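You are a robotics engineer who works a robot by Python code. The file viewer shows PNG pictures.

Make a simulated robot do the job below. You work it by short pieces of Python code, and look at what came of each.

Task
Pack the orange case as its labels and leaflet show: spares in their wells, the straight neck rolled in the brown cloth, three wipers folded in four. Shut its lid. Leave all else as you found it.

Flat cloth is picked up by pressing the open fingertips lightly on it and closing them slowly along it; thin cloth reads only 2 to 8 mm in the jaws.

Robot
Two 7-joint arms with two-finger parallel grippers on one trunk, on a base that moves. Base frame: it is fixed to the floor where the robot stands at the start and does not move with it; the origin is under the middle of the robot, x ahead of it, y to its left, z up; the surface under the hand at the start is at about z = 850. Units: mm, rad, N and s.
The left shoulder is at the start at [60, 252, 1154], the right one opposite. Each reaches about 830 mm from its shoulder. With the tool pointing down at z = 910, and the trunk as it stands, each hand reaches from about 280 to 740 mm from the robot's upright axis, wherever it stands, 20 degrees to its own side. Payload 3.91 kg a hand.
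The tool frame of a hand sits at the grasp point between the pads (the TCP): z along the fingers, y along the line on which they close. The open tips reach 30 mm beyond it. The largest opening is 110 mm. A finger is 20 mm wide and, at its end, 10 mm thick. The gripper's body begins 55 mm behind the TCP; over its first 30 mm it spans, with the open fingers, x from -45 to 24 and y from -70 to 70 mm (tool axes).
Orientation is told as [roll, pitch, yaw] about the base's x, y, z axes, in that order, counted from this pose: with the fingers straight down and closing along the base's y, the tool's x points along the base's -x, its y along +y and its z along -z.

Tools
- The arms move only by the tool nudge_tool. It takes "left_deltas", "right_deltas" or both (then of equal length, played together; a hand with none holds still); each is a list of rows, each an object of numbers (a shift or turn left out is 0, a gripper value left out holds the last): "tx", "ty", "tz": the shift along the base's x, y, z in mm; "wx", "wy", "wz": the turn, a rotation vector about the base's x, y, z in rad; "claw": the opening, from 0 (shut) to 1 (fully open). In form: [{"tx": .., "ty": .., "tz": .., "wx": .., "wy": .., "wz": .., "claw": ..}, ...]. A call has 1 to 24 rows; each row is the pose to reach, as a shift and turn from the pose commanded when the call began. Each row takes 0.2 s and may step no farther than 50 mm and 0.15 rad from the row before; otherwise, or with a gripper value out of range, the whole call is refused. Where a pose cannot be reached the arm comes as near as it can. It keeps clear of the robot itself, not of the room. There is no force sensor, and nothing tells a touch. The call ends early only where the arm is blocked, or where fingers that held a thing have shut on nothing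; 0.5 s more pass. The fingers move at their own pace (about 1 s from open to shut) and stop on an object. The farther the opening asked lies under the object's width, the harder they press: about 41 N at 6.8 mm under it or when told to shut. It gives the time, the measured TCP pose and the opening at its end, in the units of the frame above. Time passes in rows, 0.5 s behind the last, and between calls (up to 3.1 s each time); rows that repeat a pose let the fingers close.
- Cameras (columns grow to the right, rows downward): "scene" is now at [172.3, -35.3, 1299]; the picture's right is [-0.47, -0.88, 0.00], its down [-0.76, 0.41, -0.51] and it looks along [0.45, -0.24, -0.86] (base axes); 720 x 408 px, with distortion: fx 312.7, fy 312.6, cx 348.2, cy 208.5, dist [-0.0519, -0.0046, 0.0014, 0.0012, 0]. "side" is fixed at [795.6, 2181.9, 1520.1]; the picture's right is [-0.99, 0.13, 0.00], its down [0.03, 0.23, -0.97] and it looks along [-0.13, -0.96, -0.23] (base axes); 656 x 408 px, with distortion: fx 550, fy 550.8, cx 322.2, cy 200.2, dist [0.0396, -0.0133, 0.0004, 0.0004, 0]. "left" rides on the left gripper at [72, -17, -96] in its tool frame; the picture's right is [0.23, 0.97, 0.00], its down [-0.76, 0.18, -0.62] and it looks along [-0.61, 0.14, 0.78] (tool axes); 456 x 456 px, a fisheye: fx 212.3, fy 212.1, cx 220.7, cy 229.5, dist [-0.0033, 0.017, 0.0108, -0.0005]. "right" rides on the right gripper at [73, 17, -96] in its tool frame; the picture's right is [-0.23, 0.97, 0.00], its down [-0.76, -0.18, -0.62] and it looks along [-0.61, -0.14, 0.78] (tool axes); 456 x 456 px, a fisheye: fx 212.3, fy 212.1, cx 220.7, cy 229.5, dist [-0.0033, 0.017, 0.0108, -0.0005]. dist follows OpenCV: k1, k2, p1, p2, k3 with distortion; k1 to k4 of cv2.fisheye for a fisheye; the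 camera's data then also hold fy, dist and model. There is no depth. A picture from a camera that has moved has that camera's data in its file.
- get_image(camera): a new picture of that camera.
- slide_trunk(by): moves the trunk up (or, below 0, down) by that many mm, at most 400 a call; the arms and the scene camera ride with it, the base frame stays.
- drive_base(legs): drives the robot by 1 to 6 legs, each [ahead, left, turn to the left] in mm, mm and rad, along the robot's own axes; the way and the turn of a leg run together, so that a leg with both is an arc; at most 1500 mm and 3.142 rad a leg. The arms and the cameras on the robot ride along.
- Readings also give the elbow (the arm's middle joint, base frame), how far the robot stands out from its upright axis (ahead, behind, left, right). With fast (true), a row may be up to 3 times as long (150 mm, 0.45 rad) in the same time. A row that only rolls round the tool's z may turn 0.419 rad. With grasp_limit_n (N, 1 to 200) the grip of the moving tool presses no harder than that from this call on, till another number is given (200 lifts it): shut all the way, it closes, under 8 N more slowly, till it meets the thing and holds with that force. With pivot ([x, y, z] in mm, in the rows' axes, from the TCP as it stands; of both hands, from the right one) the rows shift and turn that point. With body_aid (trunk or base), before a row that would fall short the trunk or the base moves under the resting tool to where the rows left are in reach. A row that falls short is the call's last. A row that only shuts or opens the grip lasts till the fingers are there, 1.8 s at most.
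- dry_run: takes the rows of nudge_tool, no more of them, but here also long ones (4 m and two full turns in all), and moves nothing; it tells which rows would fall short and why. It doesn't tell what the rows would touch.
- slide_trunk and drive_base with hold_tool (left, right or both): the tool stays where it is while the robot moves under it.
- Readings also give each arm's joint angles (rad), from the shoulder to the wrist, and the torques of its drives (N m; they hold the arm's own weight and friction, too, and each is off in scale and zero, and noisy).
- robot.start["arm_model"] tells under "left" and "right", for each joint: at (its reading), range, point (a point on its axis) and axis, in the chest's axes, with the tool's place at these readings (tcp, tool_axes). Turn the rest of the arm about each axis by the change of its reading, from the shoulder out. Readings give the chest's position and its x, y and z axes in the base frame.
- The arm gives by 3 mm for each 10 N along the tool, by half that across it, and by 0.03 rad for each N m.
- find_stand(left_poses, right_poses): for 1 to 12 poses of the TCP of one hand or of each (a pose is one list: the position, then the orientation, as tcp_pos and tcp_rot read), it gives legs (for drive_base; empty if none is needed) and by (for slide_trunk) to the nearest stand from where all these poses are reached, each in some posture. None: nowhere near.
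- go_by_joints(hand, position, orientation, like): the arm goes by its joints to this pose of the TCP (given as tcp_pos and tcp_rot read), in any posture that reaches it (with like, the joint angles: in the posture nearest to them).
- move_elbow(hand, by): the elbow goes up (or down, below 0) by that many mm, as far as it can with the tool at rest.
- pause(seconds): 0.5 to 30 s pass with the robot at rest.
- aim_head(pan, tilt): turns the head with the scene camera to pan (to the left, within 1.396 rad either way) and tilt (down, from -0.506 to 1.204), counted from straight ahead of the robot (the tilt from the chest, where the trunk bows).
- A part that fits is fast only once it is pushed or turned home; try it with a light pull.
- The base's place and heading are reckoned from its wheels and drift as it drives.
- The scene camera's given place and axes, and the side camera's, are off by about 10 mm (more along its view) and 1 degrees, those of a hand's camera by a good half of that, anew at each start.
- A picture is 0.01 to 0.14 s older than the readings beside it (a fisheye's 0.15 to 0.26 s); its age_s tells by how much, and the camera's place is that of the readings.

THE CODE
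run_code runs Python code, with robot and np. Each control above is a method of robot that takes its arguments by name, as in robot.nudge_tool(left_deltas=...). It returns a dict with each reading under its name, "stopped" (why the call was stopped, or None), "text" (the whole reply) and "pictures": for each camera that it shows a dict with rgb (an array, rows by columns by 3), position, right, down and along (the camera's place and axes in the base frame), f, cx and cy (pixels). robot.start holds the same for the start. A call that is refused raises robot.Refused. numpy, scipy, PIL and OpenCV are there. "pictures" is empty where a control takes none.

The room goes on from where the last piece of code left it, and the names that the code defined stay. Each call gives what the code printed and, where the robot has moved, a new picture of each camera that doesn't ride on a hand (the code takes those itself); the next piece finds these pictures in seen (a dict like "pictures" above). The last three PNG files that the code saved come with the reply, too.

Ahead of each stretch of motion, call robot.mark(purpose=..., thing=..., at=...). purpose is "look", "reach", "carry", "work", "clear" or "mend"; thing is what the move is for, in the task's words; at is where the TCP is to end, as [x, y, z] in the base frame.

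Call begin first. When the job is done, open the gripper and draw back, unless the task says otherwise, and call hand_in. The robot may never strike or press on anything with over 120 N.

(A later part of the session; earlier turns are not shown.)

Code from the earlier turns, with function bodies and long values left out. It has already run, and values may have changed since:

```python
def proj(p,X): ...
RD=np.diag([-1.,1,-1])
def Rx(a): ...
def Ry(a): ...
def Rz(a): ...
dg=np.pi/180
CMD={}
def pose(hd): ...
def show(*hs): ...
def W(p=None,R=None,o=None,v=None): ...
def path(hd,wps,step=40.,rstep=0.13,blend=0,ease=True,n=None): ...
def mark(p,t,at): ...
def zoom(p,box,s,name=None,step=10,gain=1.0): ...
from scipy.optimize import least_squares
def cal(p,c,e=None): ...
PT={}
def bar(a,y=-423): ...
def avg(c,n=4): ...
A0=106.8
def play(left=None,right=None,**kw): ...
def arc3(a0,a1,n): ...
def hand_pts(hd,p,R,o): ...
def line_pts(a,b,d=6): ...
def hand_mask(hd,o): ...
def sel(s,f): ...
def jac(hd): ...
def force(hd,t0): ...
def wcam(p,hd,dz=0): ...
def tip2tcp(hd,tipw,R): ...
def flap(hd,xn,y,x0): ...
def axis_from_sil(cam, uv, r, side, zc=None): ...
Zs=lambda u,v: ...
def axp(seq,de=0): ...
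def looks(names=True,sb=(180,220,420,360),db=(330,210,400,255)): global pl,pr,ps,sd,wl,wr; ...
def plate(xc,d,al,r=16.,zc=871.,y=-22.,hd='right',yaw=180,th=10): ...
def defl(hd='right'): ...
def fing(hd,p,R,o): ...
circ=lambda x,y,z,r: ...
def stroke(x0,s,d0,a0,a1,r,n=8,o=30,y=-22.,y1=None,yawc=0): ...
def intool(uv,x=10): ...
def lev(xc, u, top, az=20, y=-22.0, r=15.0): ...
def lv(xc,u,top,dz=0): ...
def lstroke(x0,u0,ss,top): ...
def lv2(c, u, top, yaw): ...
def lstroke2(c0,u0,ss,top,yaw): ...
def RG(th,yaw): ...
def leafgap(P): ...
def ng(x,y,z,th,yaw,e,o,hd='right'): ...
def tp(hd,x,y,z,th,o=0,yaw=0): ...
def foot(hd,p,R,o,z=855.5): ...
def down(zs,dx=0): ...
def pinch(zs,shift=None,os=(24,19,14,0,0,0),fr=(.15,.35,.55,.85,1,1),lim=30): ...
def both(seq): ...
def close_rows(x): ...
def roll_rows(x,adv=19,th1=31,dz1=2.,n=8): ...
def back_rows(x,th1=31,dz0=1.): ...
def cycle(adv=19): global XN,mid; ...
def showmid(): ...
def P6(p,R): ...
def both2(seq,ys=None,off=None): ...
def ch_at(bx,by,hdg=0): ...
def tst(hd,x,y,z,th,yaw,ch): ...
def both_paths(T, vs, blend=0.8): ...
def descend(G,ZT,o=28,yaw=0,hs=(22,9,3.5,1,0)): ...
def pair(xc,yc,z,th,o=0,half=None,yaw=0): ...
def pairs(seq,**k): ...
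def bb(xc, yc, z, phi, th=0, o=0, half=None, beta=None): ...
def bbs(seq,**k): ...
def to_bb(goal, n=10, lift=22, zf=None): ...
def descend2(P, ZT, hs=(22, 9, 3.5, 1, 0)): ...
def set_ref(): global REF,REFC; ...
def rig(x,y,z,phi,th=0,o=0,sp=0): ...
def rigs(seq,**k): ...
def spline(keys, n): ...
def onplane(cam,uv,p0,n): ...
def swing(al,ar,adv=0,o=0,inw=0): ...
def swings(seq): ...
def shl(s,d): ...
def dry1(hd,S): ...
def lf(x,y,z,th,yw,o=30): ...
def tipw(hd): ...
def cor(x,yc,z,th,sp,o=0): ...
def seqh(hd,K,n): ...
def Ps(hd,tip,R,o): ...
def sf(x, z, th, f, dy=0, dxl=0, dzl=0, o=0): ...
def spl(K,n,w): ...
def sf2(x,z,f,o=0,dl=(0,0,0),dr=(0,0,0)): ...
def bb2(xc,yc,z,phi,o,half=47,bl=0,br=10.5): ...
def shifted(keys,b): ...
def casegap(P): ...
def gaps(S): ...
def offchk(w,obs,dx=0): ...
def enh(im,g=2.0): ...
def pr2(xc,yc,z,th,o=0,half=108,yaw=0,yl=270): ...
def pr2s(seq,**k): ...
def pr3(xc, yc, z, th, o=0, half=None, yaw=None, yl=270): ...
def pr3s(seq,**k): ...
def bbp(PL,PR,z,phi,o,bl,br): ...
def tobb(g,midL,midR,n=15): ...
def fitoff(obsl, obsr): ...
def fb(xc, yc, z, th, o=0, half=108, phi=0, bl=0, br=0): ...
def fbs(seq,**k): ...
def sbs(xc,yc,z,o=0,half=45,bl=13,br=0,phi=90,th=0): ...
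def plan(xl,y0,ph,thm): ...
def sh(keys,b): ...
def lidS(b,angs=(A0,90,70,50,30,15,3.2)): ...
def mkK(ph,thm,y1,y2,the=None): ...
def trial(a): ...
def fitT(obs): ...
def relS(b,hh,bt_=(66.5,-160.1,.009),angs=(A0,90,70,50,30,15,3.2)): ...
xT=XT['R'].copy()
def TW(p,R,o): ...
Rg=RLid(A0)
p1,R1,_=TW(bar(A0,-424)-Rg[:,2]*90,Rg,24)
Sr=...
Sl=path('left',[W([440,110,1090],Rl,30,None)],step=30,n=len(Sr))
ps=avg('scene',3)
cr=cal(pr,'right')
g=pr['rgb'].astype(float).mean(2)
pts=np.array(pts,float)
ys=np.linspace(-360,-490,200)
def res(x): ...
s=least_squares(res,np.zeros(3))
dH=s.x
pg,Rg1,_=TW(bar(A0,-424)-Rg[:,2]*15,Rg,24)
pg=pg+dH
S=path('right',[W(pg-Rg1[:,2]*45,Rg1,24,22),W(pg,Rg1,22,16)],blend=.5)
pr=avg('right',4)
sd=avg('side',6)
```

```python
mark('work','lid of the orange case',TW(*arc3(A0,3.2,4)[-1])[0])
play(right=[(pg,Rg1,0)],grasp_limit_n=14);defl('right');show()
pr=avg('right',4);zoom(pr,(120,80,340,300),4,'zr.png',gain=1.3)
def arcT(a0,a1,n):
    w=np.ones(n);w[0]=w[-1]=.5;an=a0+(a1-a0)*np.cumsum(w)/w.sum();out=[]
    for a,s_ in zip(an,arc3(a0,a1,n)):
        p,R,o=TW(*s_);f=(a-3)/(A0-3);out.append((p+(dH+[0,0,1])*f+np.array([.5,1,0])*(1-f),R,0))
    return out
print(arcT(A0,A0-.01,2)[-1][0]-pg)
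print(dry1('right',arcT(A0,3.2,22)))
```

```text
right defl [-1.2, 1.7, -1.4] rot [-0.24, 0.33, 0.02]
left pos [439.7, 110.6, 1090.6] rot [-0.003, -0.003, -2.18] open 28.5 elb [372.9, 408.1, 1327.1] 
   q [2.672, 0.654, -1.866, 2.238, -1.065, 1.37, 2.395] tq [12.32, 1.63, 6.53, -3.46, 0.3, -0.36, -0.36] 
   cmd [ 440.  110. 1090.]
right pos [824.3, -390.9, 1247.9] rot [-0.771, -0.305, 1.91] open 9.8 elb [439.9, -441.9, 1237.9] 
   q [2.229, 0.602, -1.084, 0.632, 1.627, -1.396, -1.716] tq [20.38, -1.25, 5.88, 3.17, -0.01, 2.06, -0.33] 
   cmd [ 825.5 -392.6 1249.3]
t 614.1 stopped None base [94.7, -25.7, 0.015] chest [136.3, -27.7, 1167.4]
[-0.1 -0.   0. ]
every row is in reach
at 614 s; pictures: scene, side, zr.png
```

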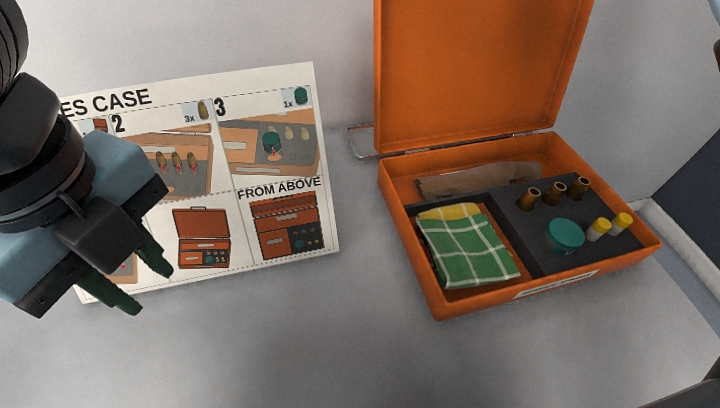

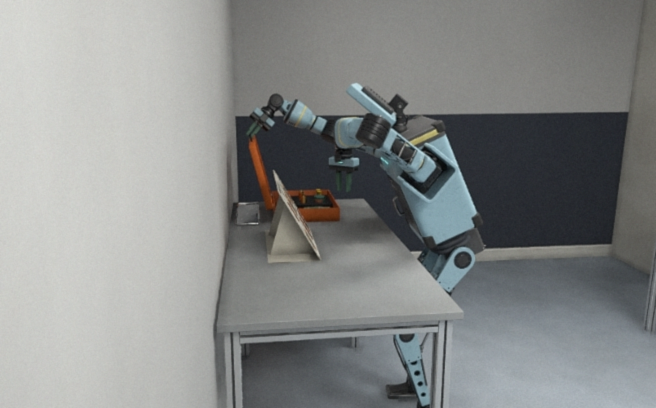

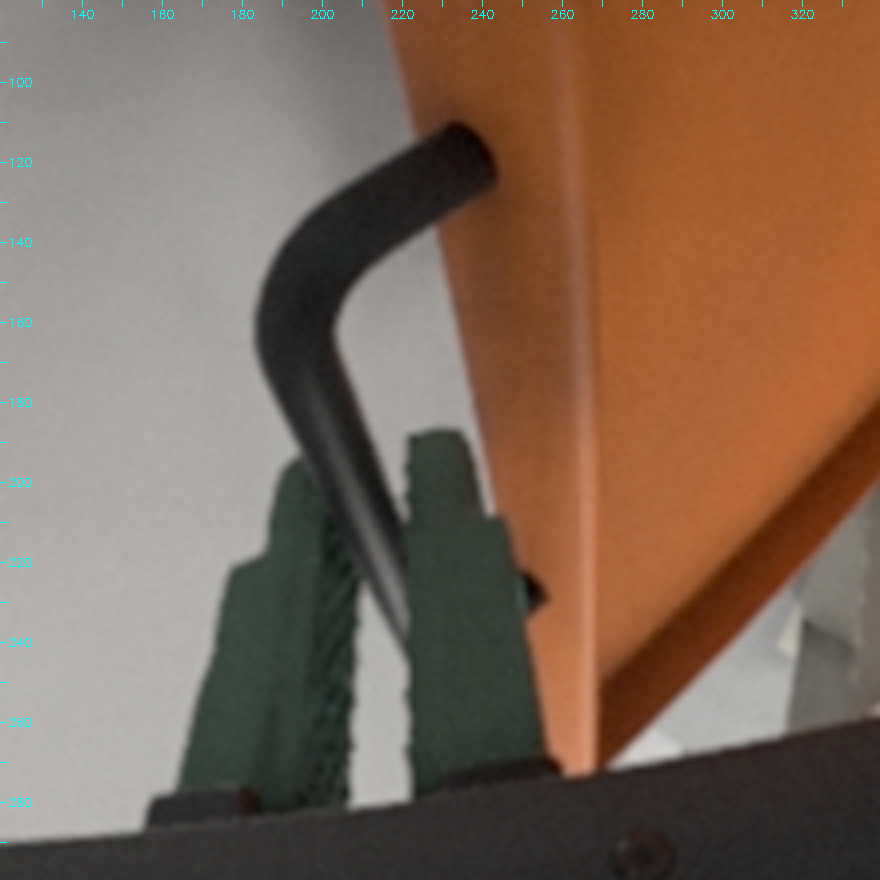

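```python
play(right=arcT(A0,50,12));defl('right');show()
pr=avg('right',4);zoom(pr,(120,80,340,300),4,'zr.png',gain=1.3)
sd=avg('side',4);zoom(sd,(240,100,360,230),7,'sd.png',gain=1.3)
```

```text
right defl [1.7, -1.0, -0.5] rot [-0.55, -0.2, -0.16]
left pos [441.0, 109.5, 1090.0] rot [-0.005, -0.003, -2.18] open 28.5 elb [372.9, 407.9, 1325.8] 
   q [2.676, 0.656, -1.864, 2.236, -1.061, 1.374, 2.395] tq [12.12, 1.1, 5.93, -3.02, 0.3, -0.26, -0.38] 
   cmd [ 440.  110. 1090.]
right pos [513.4, -407.6, 1188.3] rot [-0.623, -0.337, 1.859] open 9.8 elb [188.0, -611.9, 1174.9] 
   q [2.033, 1.574, -1.0, 2.075, 1.965, -1.395, -1.133] tq [8.33, -2.37, 10.39, 0.03, 1.94, 1.36, 0.06] 
   cmd [ 511.7 -406.6 1188.8]
t 617.0 stopped None base [94.8, -25.7, 0.015] chest [138.1, -28.8, 1166.0]
at 617 s; pictures: scene, side, zr.png, sd.png
```

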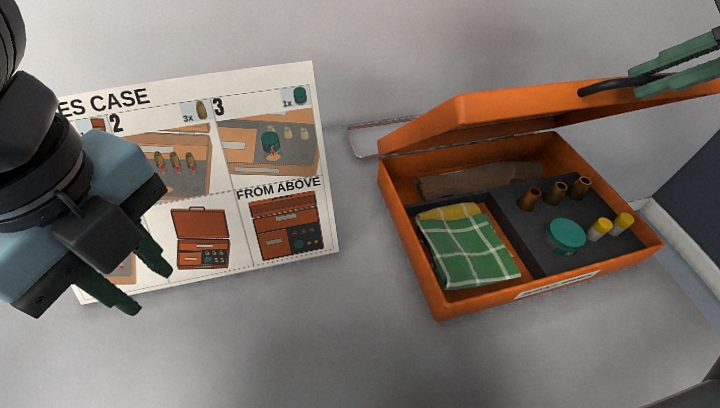

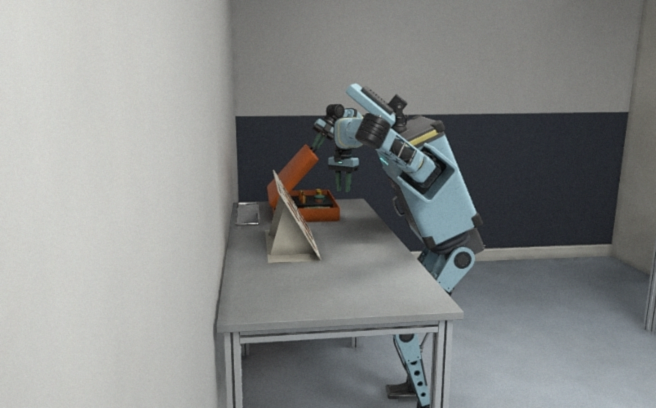

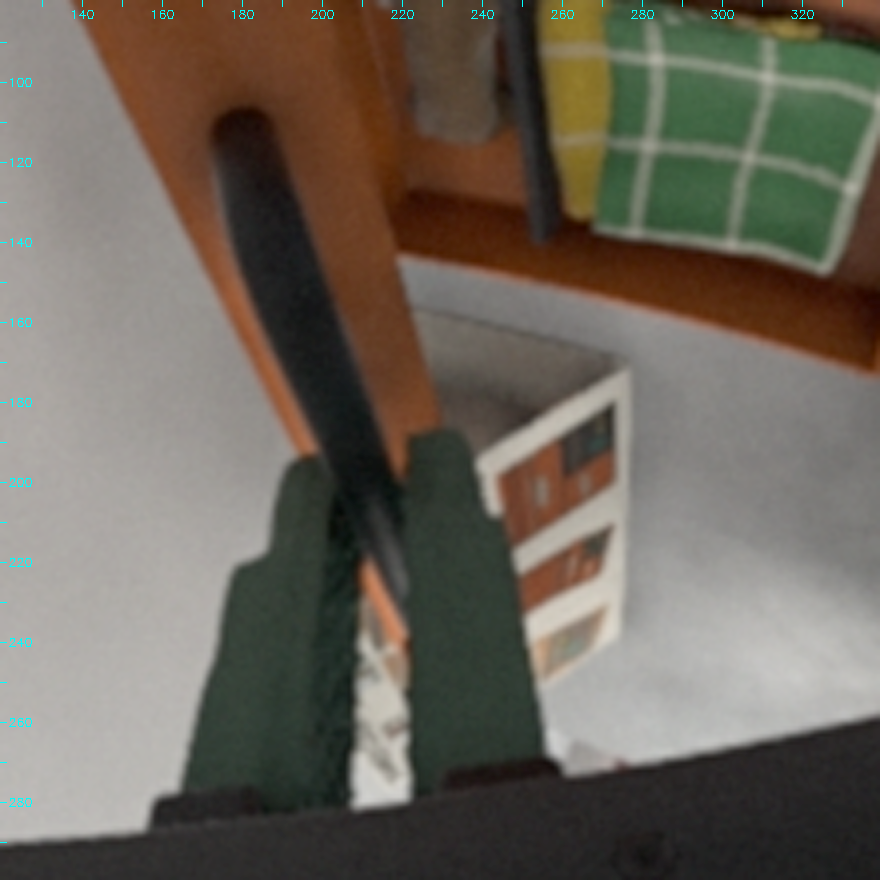

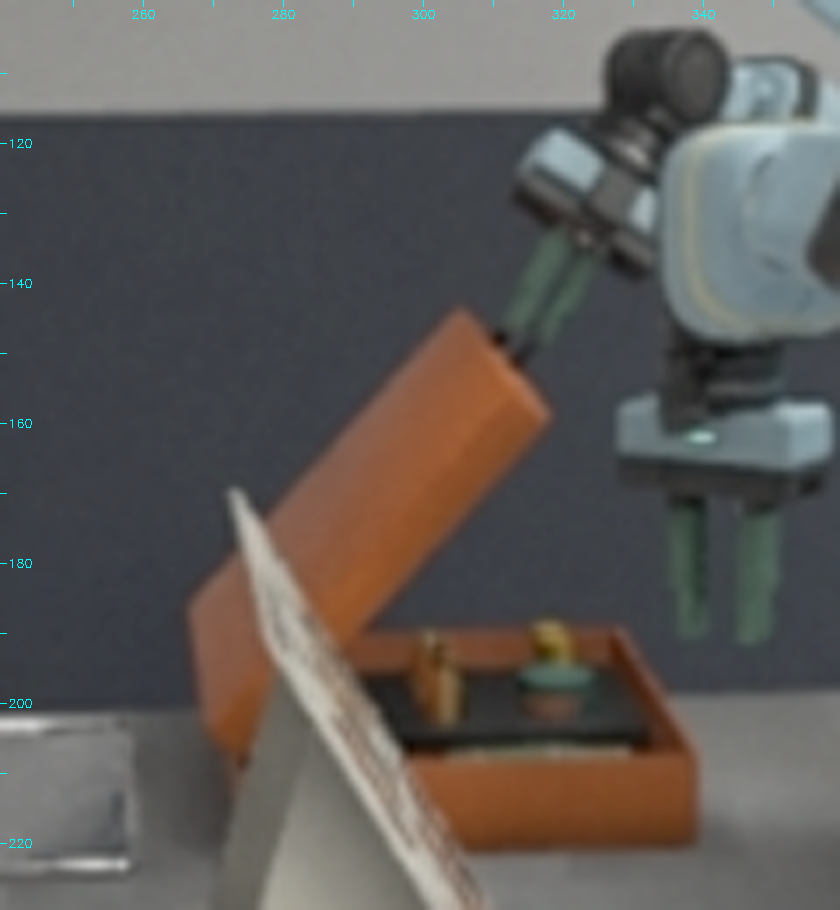

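```python
an=[48,43.5,38,32,26,20.5,15.5,11,7.5,5,3.6,3.0]
S=[]
for i,a in enumerate(an):
    p,R,o=arcT(a+.01,a,2)[-1];k=min(1,(i+1)/3)
    S.append((p-k*1.5*np.array([-np.cos(a*dg),0,np.sin(a*dg)])+[0,-1*k,0],R,0))
t=dry1('right',S);print(t)
if 'every row' in t:
    play(right=S);defl('right');show()
    pr=avg('right',4);zoom(pr,(60,20,400,300),3,'zr.png',gain=1.3)
    sd=avg('side',6);zoom(sd,(260,150,370,230),10,'sd.png',gain=1.3)
    ps=avg('scene',3);zoom(ps,(350,100,720,340),4,'s.png',gain=1.3)
```

```text
every row is in reach
right defl [4.2, -0.9, 7.3] rot [-0.63, -1.3, -0.02]
left pos [440.8, 110.3, 1090.0] rot [-0.003, -0.003, -2.18] open 28.5 elb [372.9, 407.9, 1325.8] 
   q [2.676, 0.656, -1.864, 2.236, -1.063, 1.372, 2.395] tq [11.83, 2.15, 5.6, -3.6, 0.3, -0.31, -0.45] 
   cmd [ 440.  110. 1090.]
right pos [396.1, -413.0, 954.9] rot [-0.511, -0.358, 1.822] open 9.8 elb [33.9, -589.0, 1175.2] 
   q [1.85, 2.065, -1.665, 2.463, 1.738, -0.815, -1.449] tq [-5.04, 1.2, 2.07, 4.86, 1.54, -1.84, 0.08] 
   cmd [ 391.9 -412.1  947.6]
t 619.8 stopped None base [94.8, -25.7, 0.015] chest [137.5, -28.1, 1166.1]
at 620 s; pictures: scene, side, zr.png, sd.png, s.png
```

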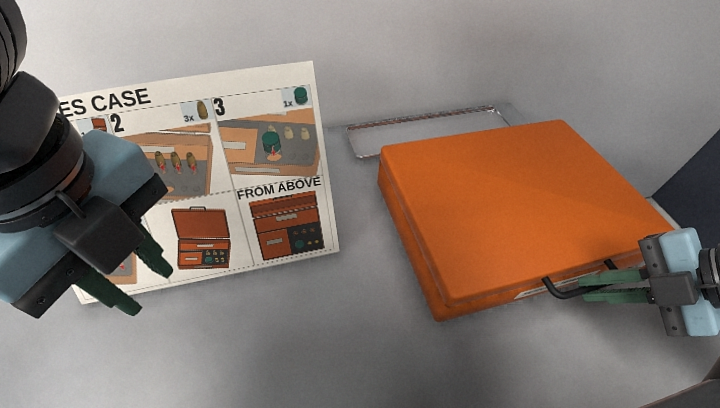

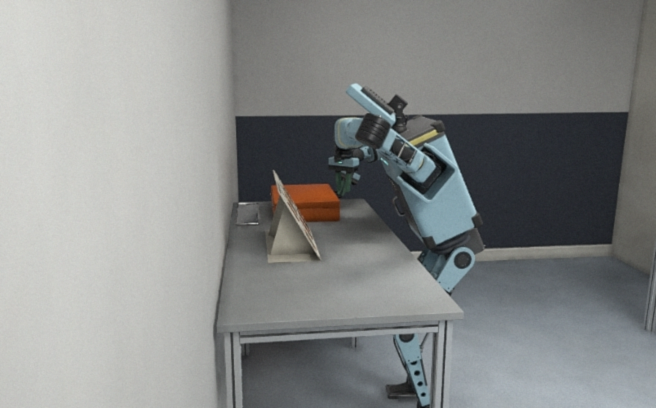

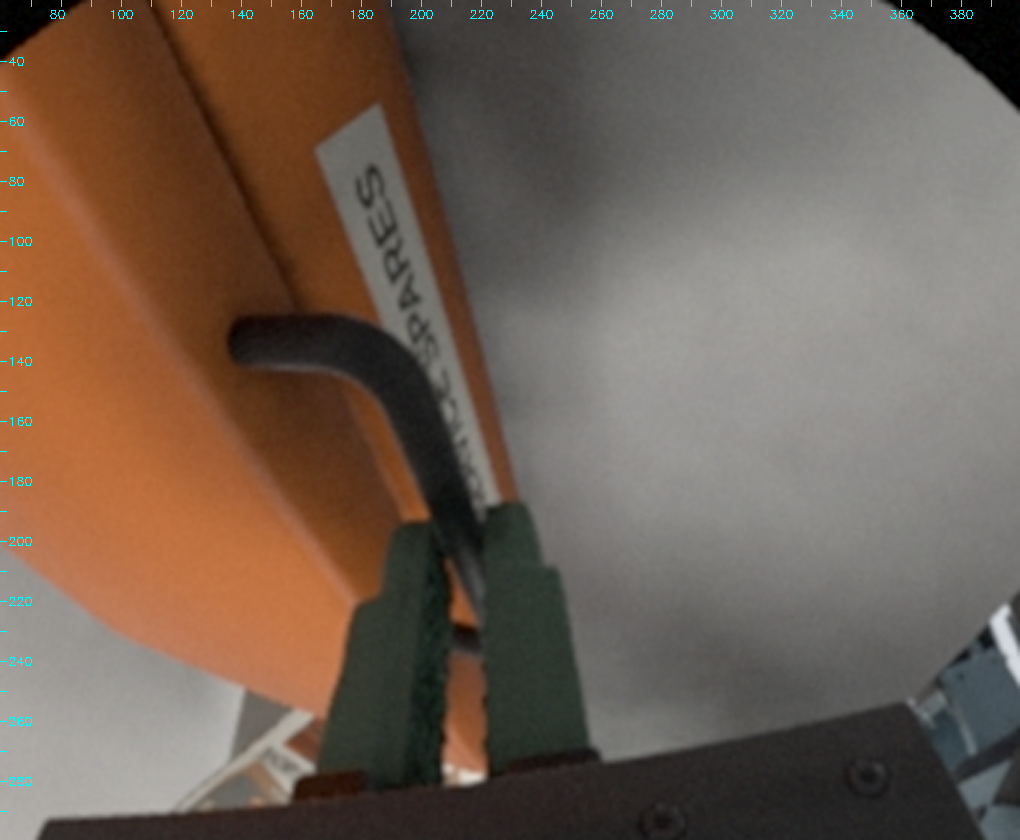

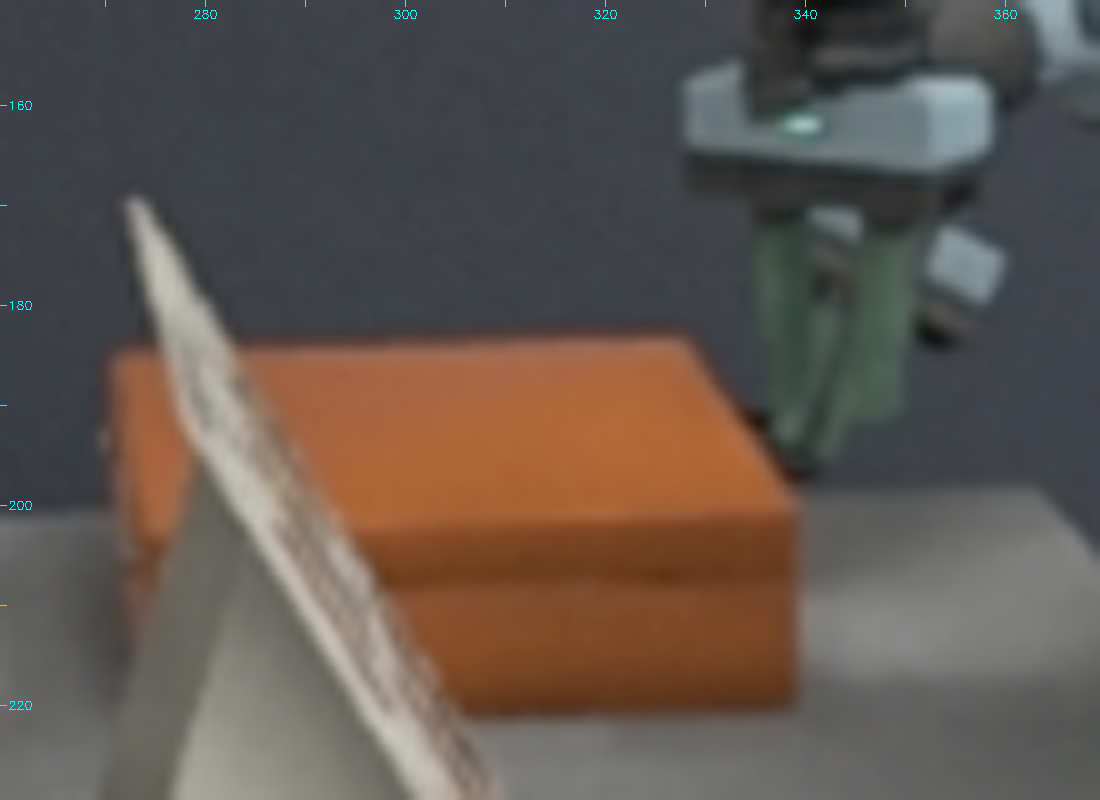

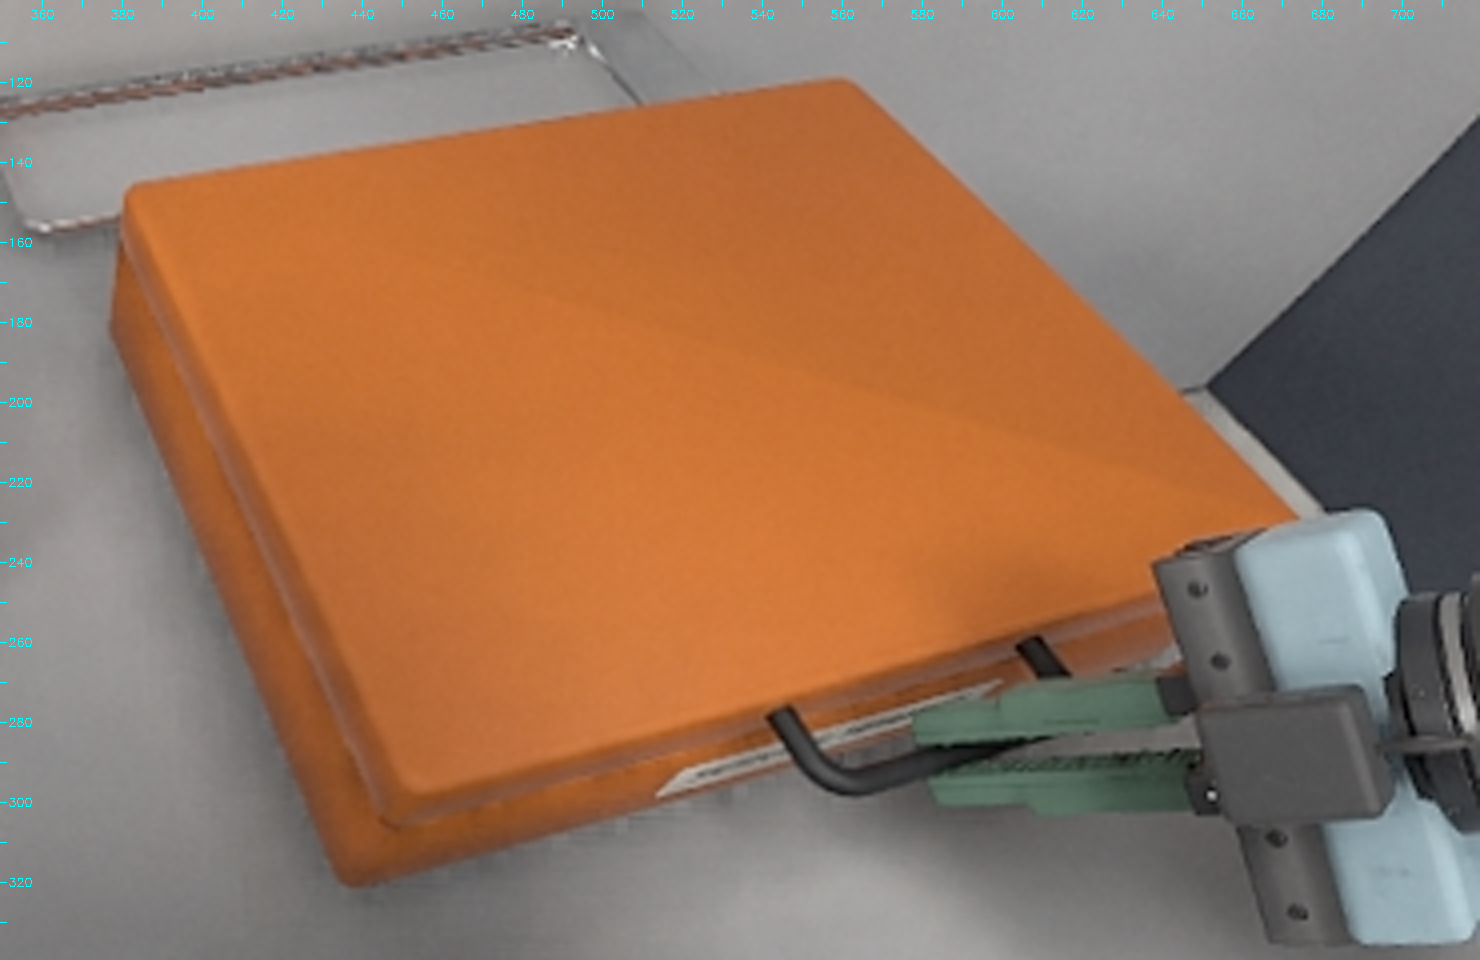

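```python
pm_,Rm=pose('right') if False else (np.array([395.3,-413.0,953.8]),CMD['right'][1])
z=Rm[:,2]
Rend=Rz(.05)@Ry(-12*dg)@Rx(20*dg)@Rz(90*dg)@RD
S=[(pm_,Rm,19),(pm_-z*8,Rm,19),(pm_-z*26,Rm,19)]
old=CMD['right'];CMD['right']=list(S[-1])
S+=path('right',[W(pm_-z*45+[4,0,0],Rm,22,25),W([385,-500,1065],Rend,80,32)],blend=.7,ease=True)
CMD['right']=old
print(len(S),dry1('right',S))
for a in S:
    P=hand_pts('right',Rz(xT[2])@a[0]+[xT[0],xT[1],1.3],Rz(xT[2])@a[1],a[2])
    print(a[0].round(0),round(a[2]),np.linalg.norm(np.maximum(np.maximum(np.array([396,-622,855])-P,P-[693,-226,953]),0),axis=1).min().round(1))
```

```text
8 every row is in reach
[ 395. -413.  954.] 19 10.1
[ 392. -416.  960.] 19 13.3
[ 385. -424.  975.] 19 20.9
[ 384. -430.  986.] 21 26.4
[ 383. -448. 1008.] 36 42.0
[ 384. -469. 1031.] 53 61.2
[ 385. -490. 1054.] 71 81.2
[ 385. -500. 1065.] 80 91.3
at 620 s; pictures: scene, side
```

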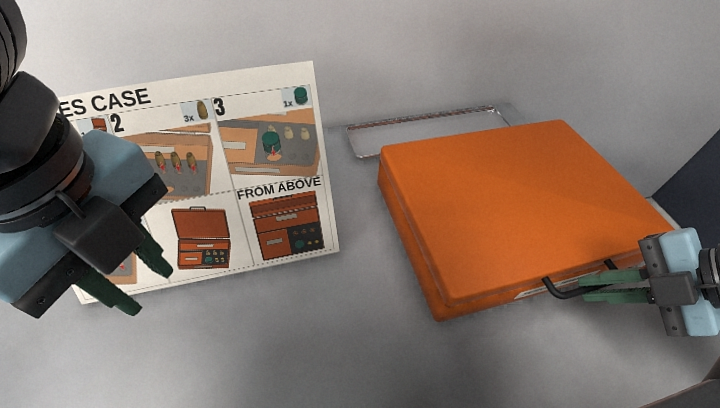

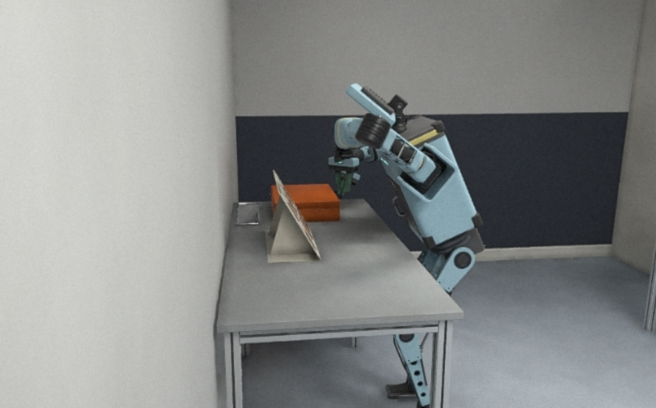

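```python
mark('clear','lid of the orange case',S[-1][0])
play(right=S);show()
pr=avg('right',4);zoom(pr,(0,0,456,456),2,'zr.png',gain=1.3)
sd=avg('side',8);zoom(sd,(225,150,370,270),8,'sd.png',gain=1.3)
ps=avg('scene',3);zoom(ps,(330,90,720,340),4,'s.png',gain=1.3)
```

```text
left pos [440.4, 110.4, 1090.3] rot [-0.003, -0.003, -2.18] open 28.5 elb [372.9, 407.9, 1325.8] 
   q [2.676, 0.656, -1.864, 2.236, -1.063, 1.374, 2.395] tq [12.73, 1.32, 6.31, -4.02, 0.34, -0.34, -0.49] 
   cmd [ 440.  110. 1090.]
right pos [385.5, -499.0, 1065.8] rot [-0.223, -0.342, 1.7] open 80.0 elb [49.0, -594.0, 1184.9] 
   q [1.861, 2.014, -1.204, 2.161, 2.075, -1.484, -1.461] tq [-0.11, 1.5, 7.85, -1.27, 0.33, 0.12, -0.03] 
   cmd [ 385. -500. 1065.]
t 621.8 stopped None base [94.8, -25.7, 0.015] chest [136.9, -27.6, 1166.5]
at 622 s; pictures: scene, side, zr.png, sd.png, s.png
```

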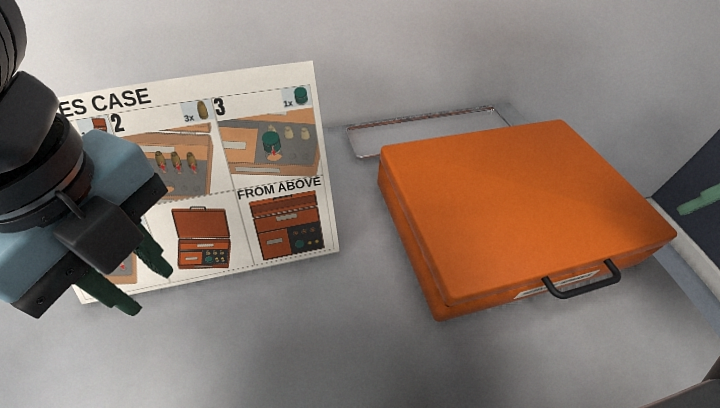

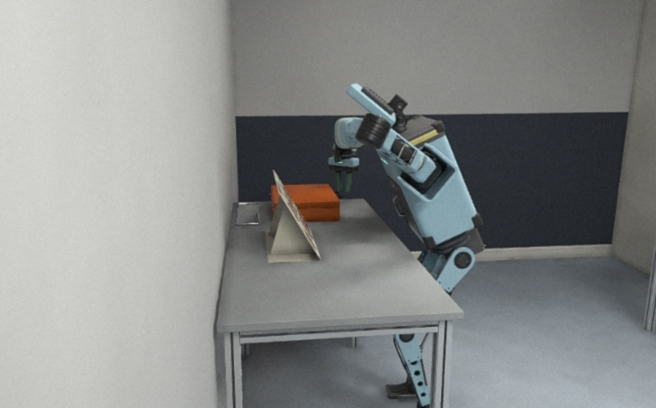

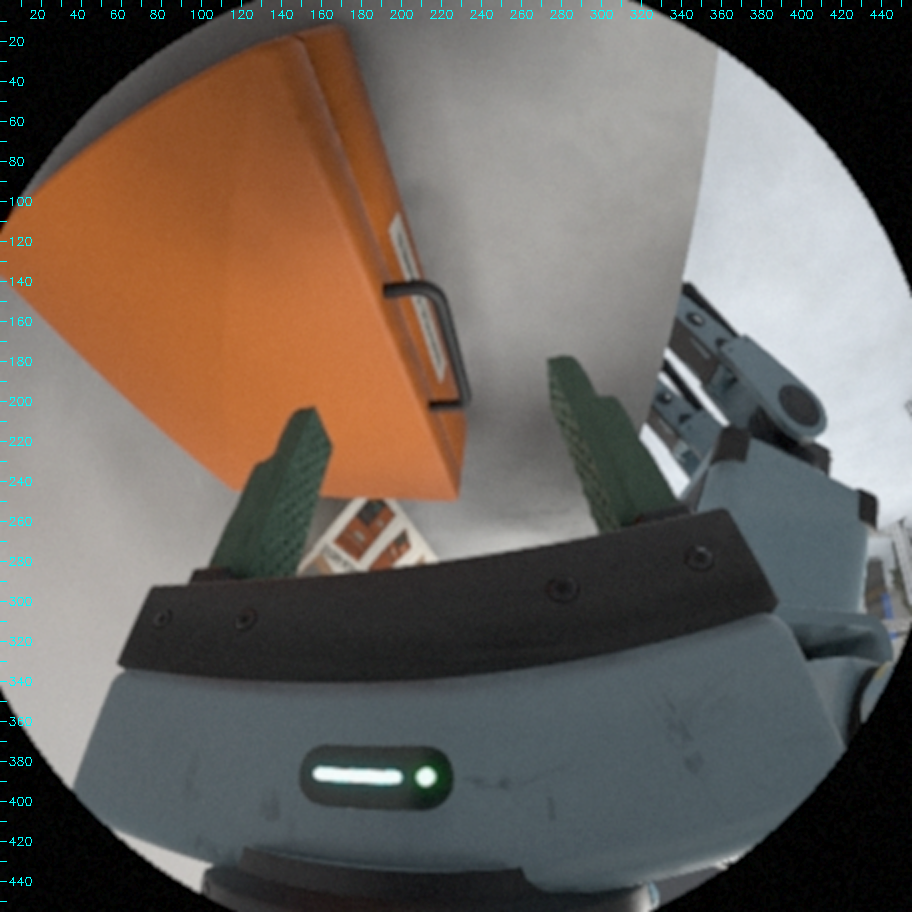

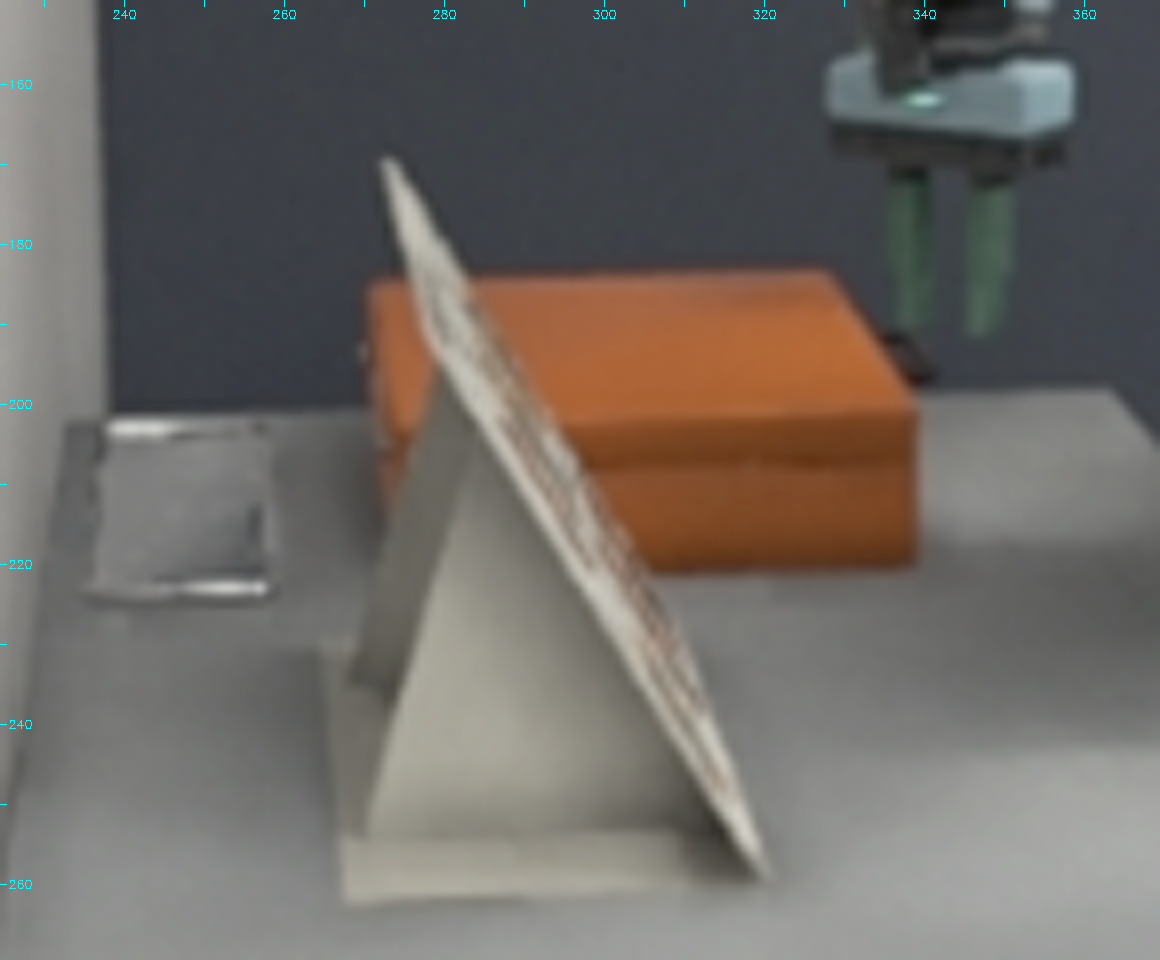

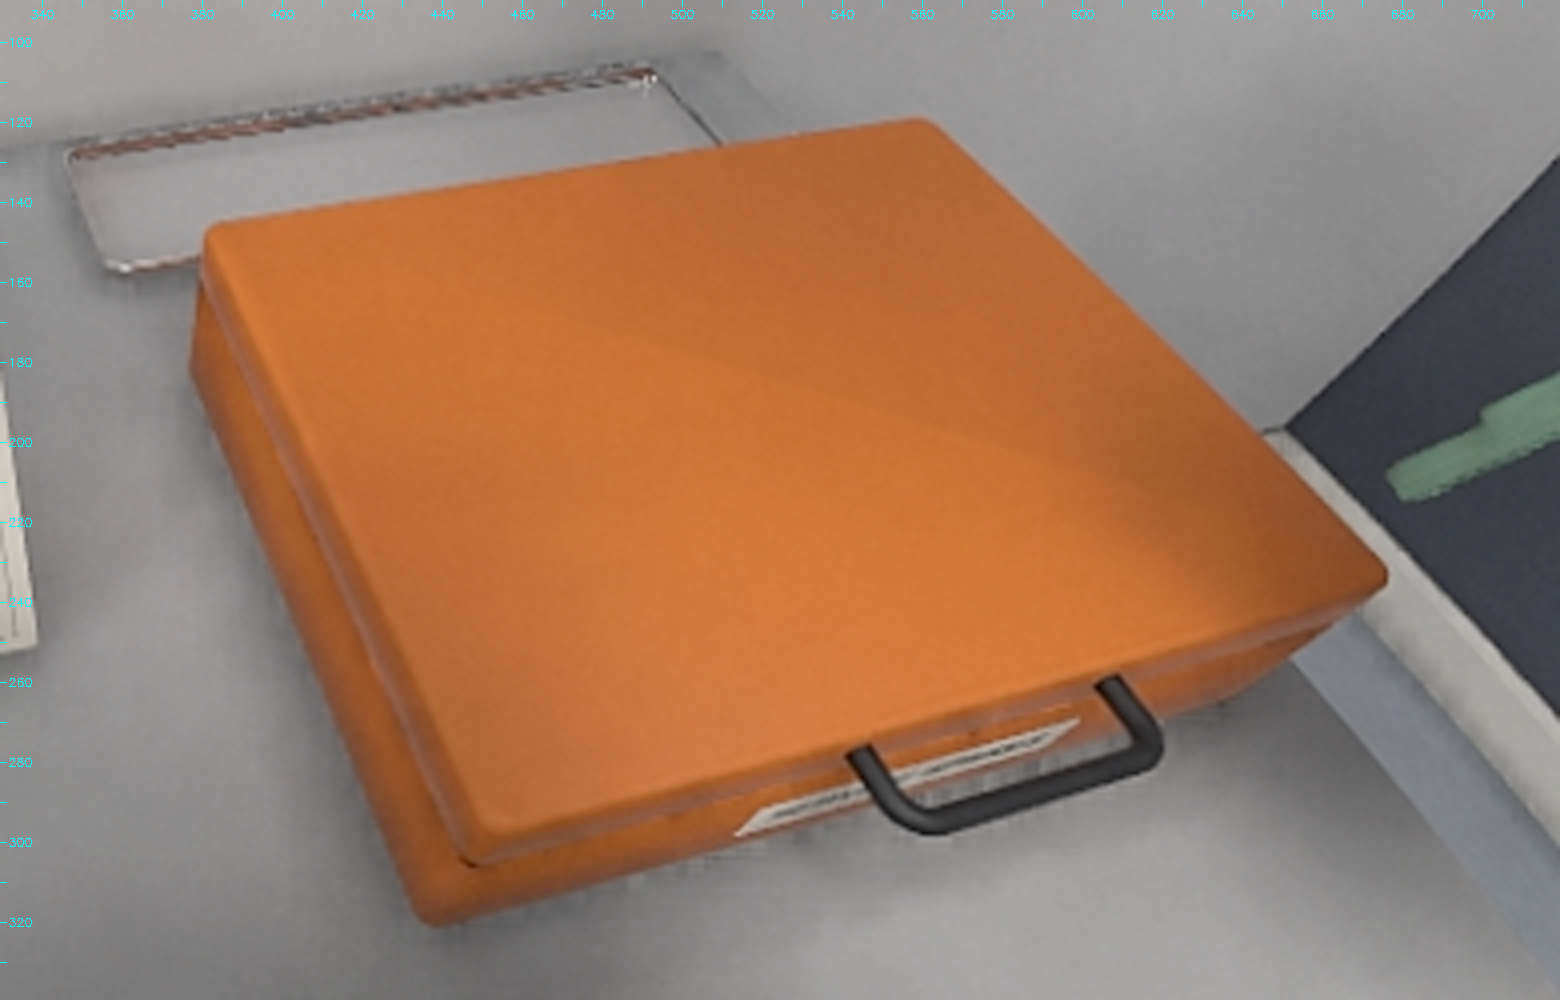

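Request:
hand_in()

```text
Handed in.
```

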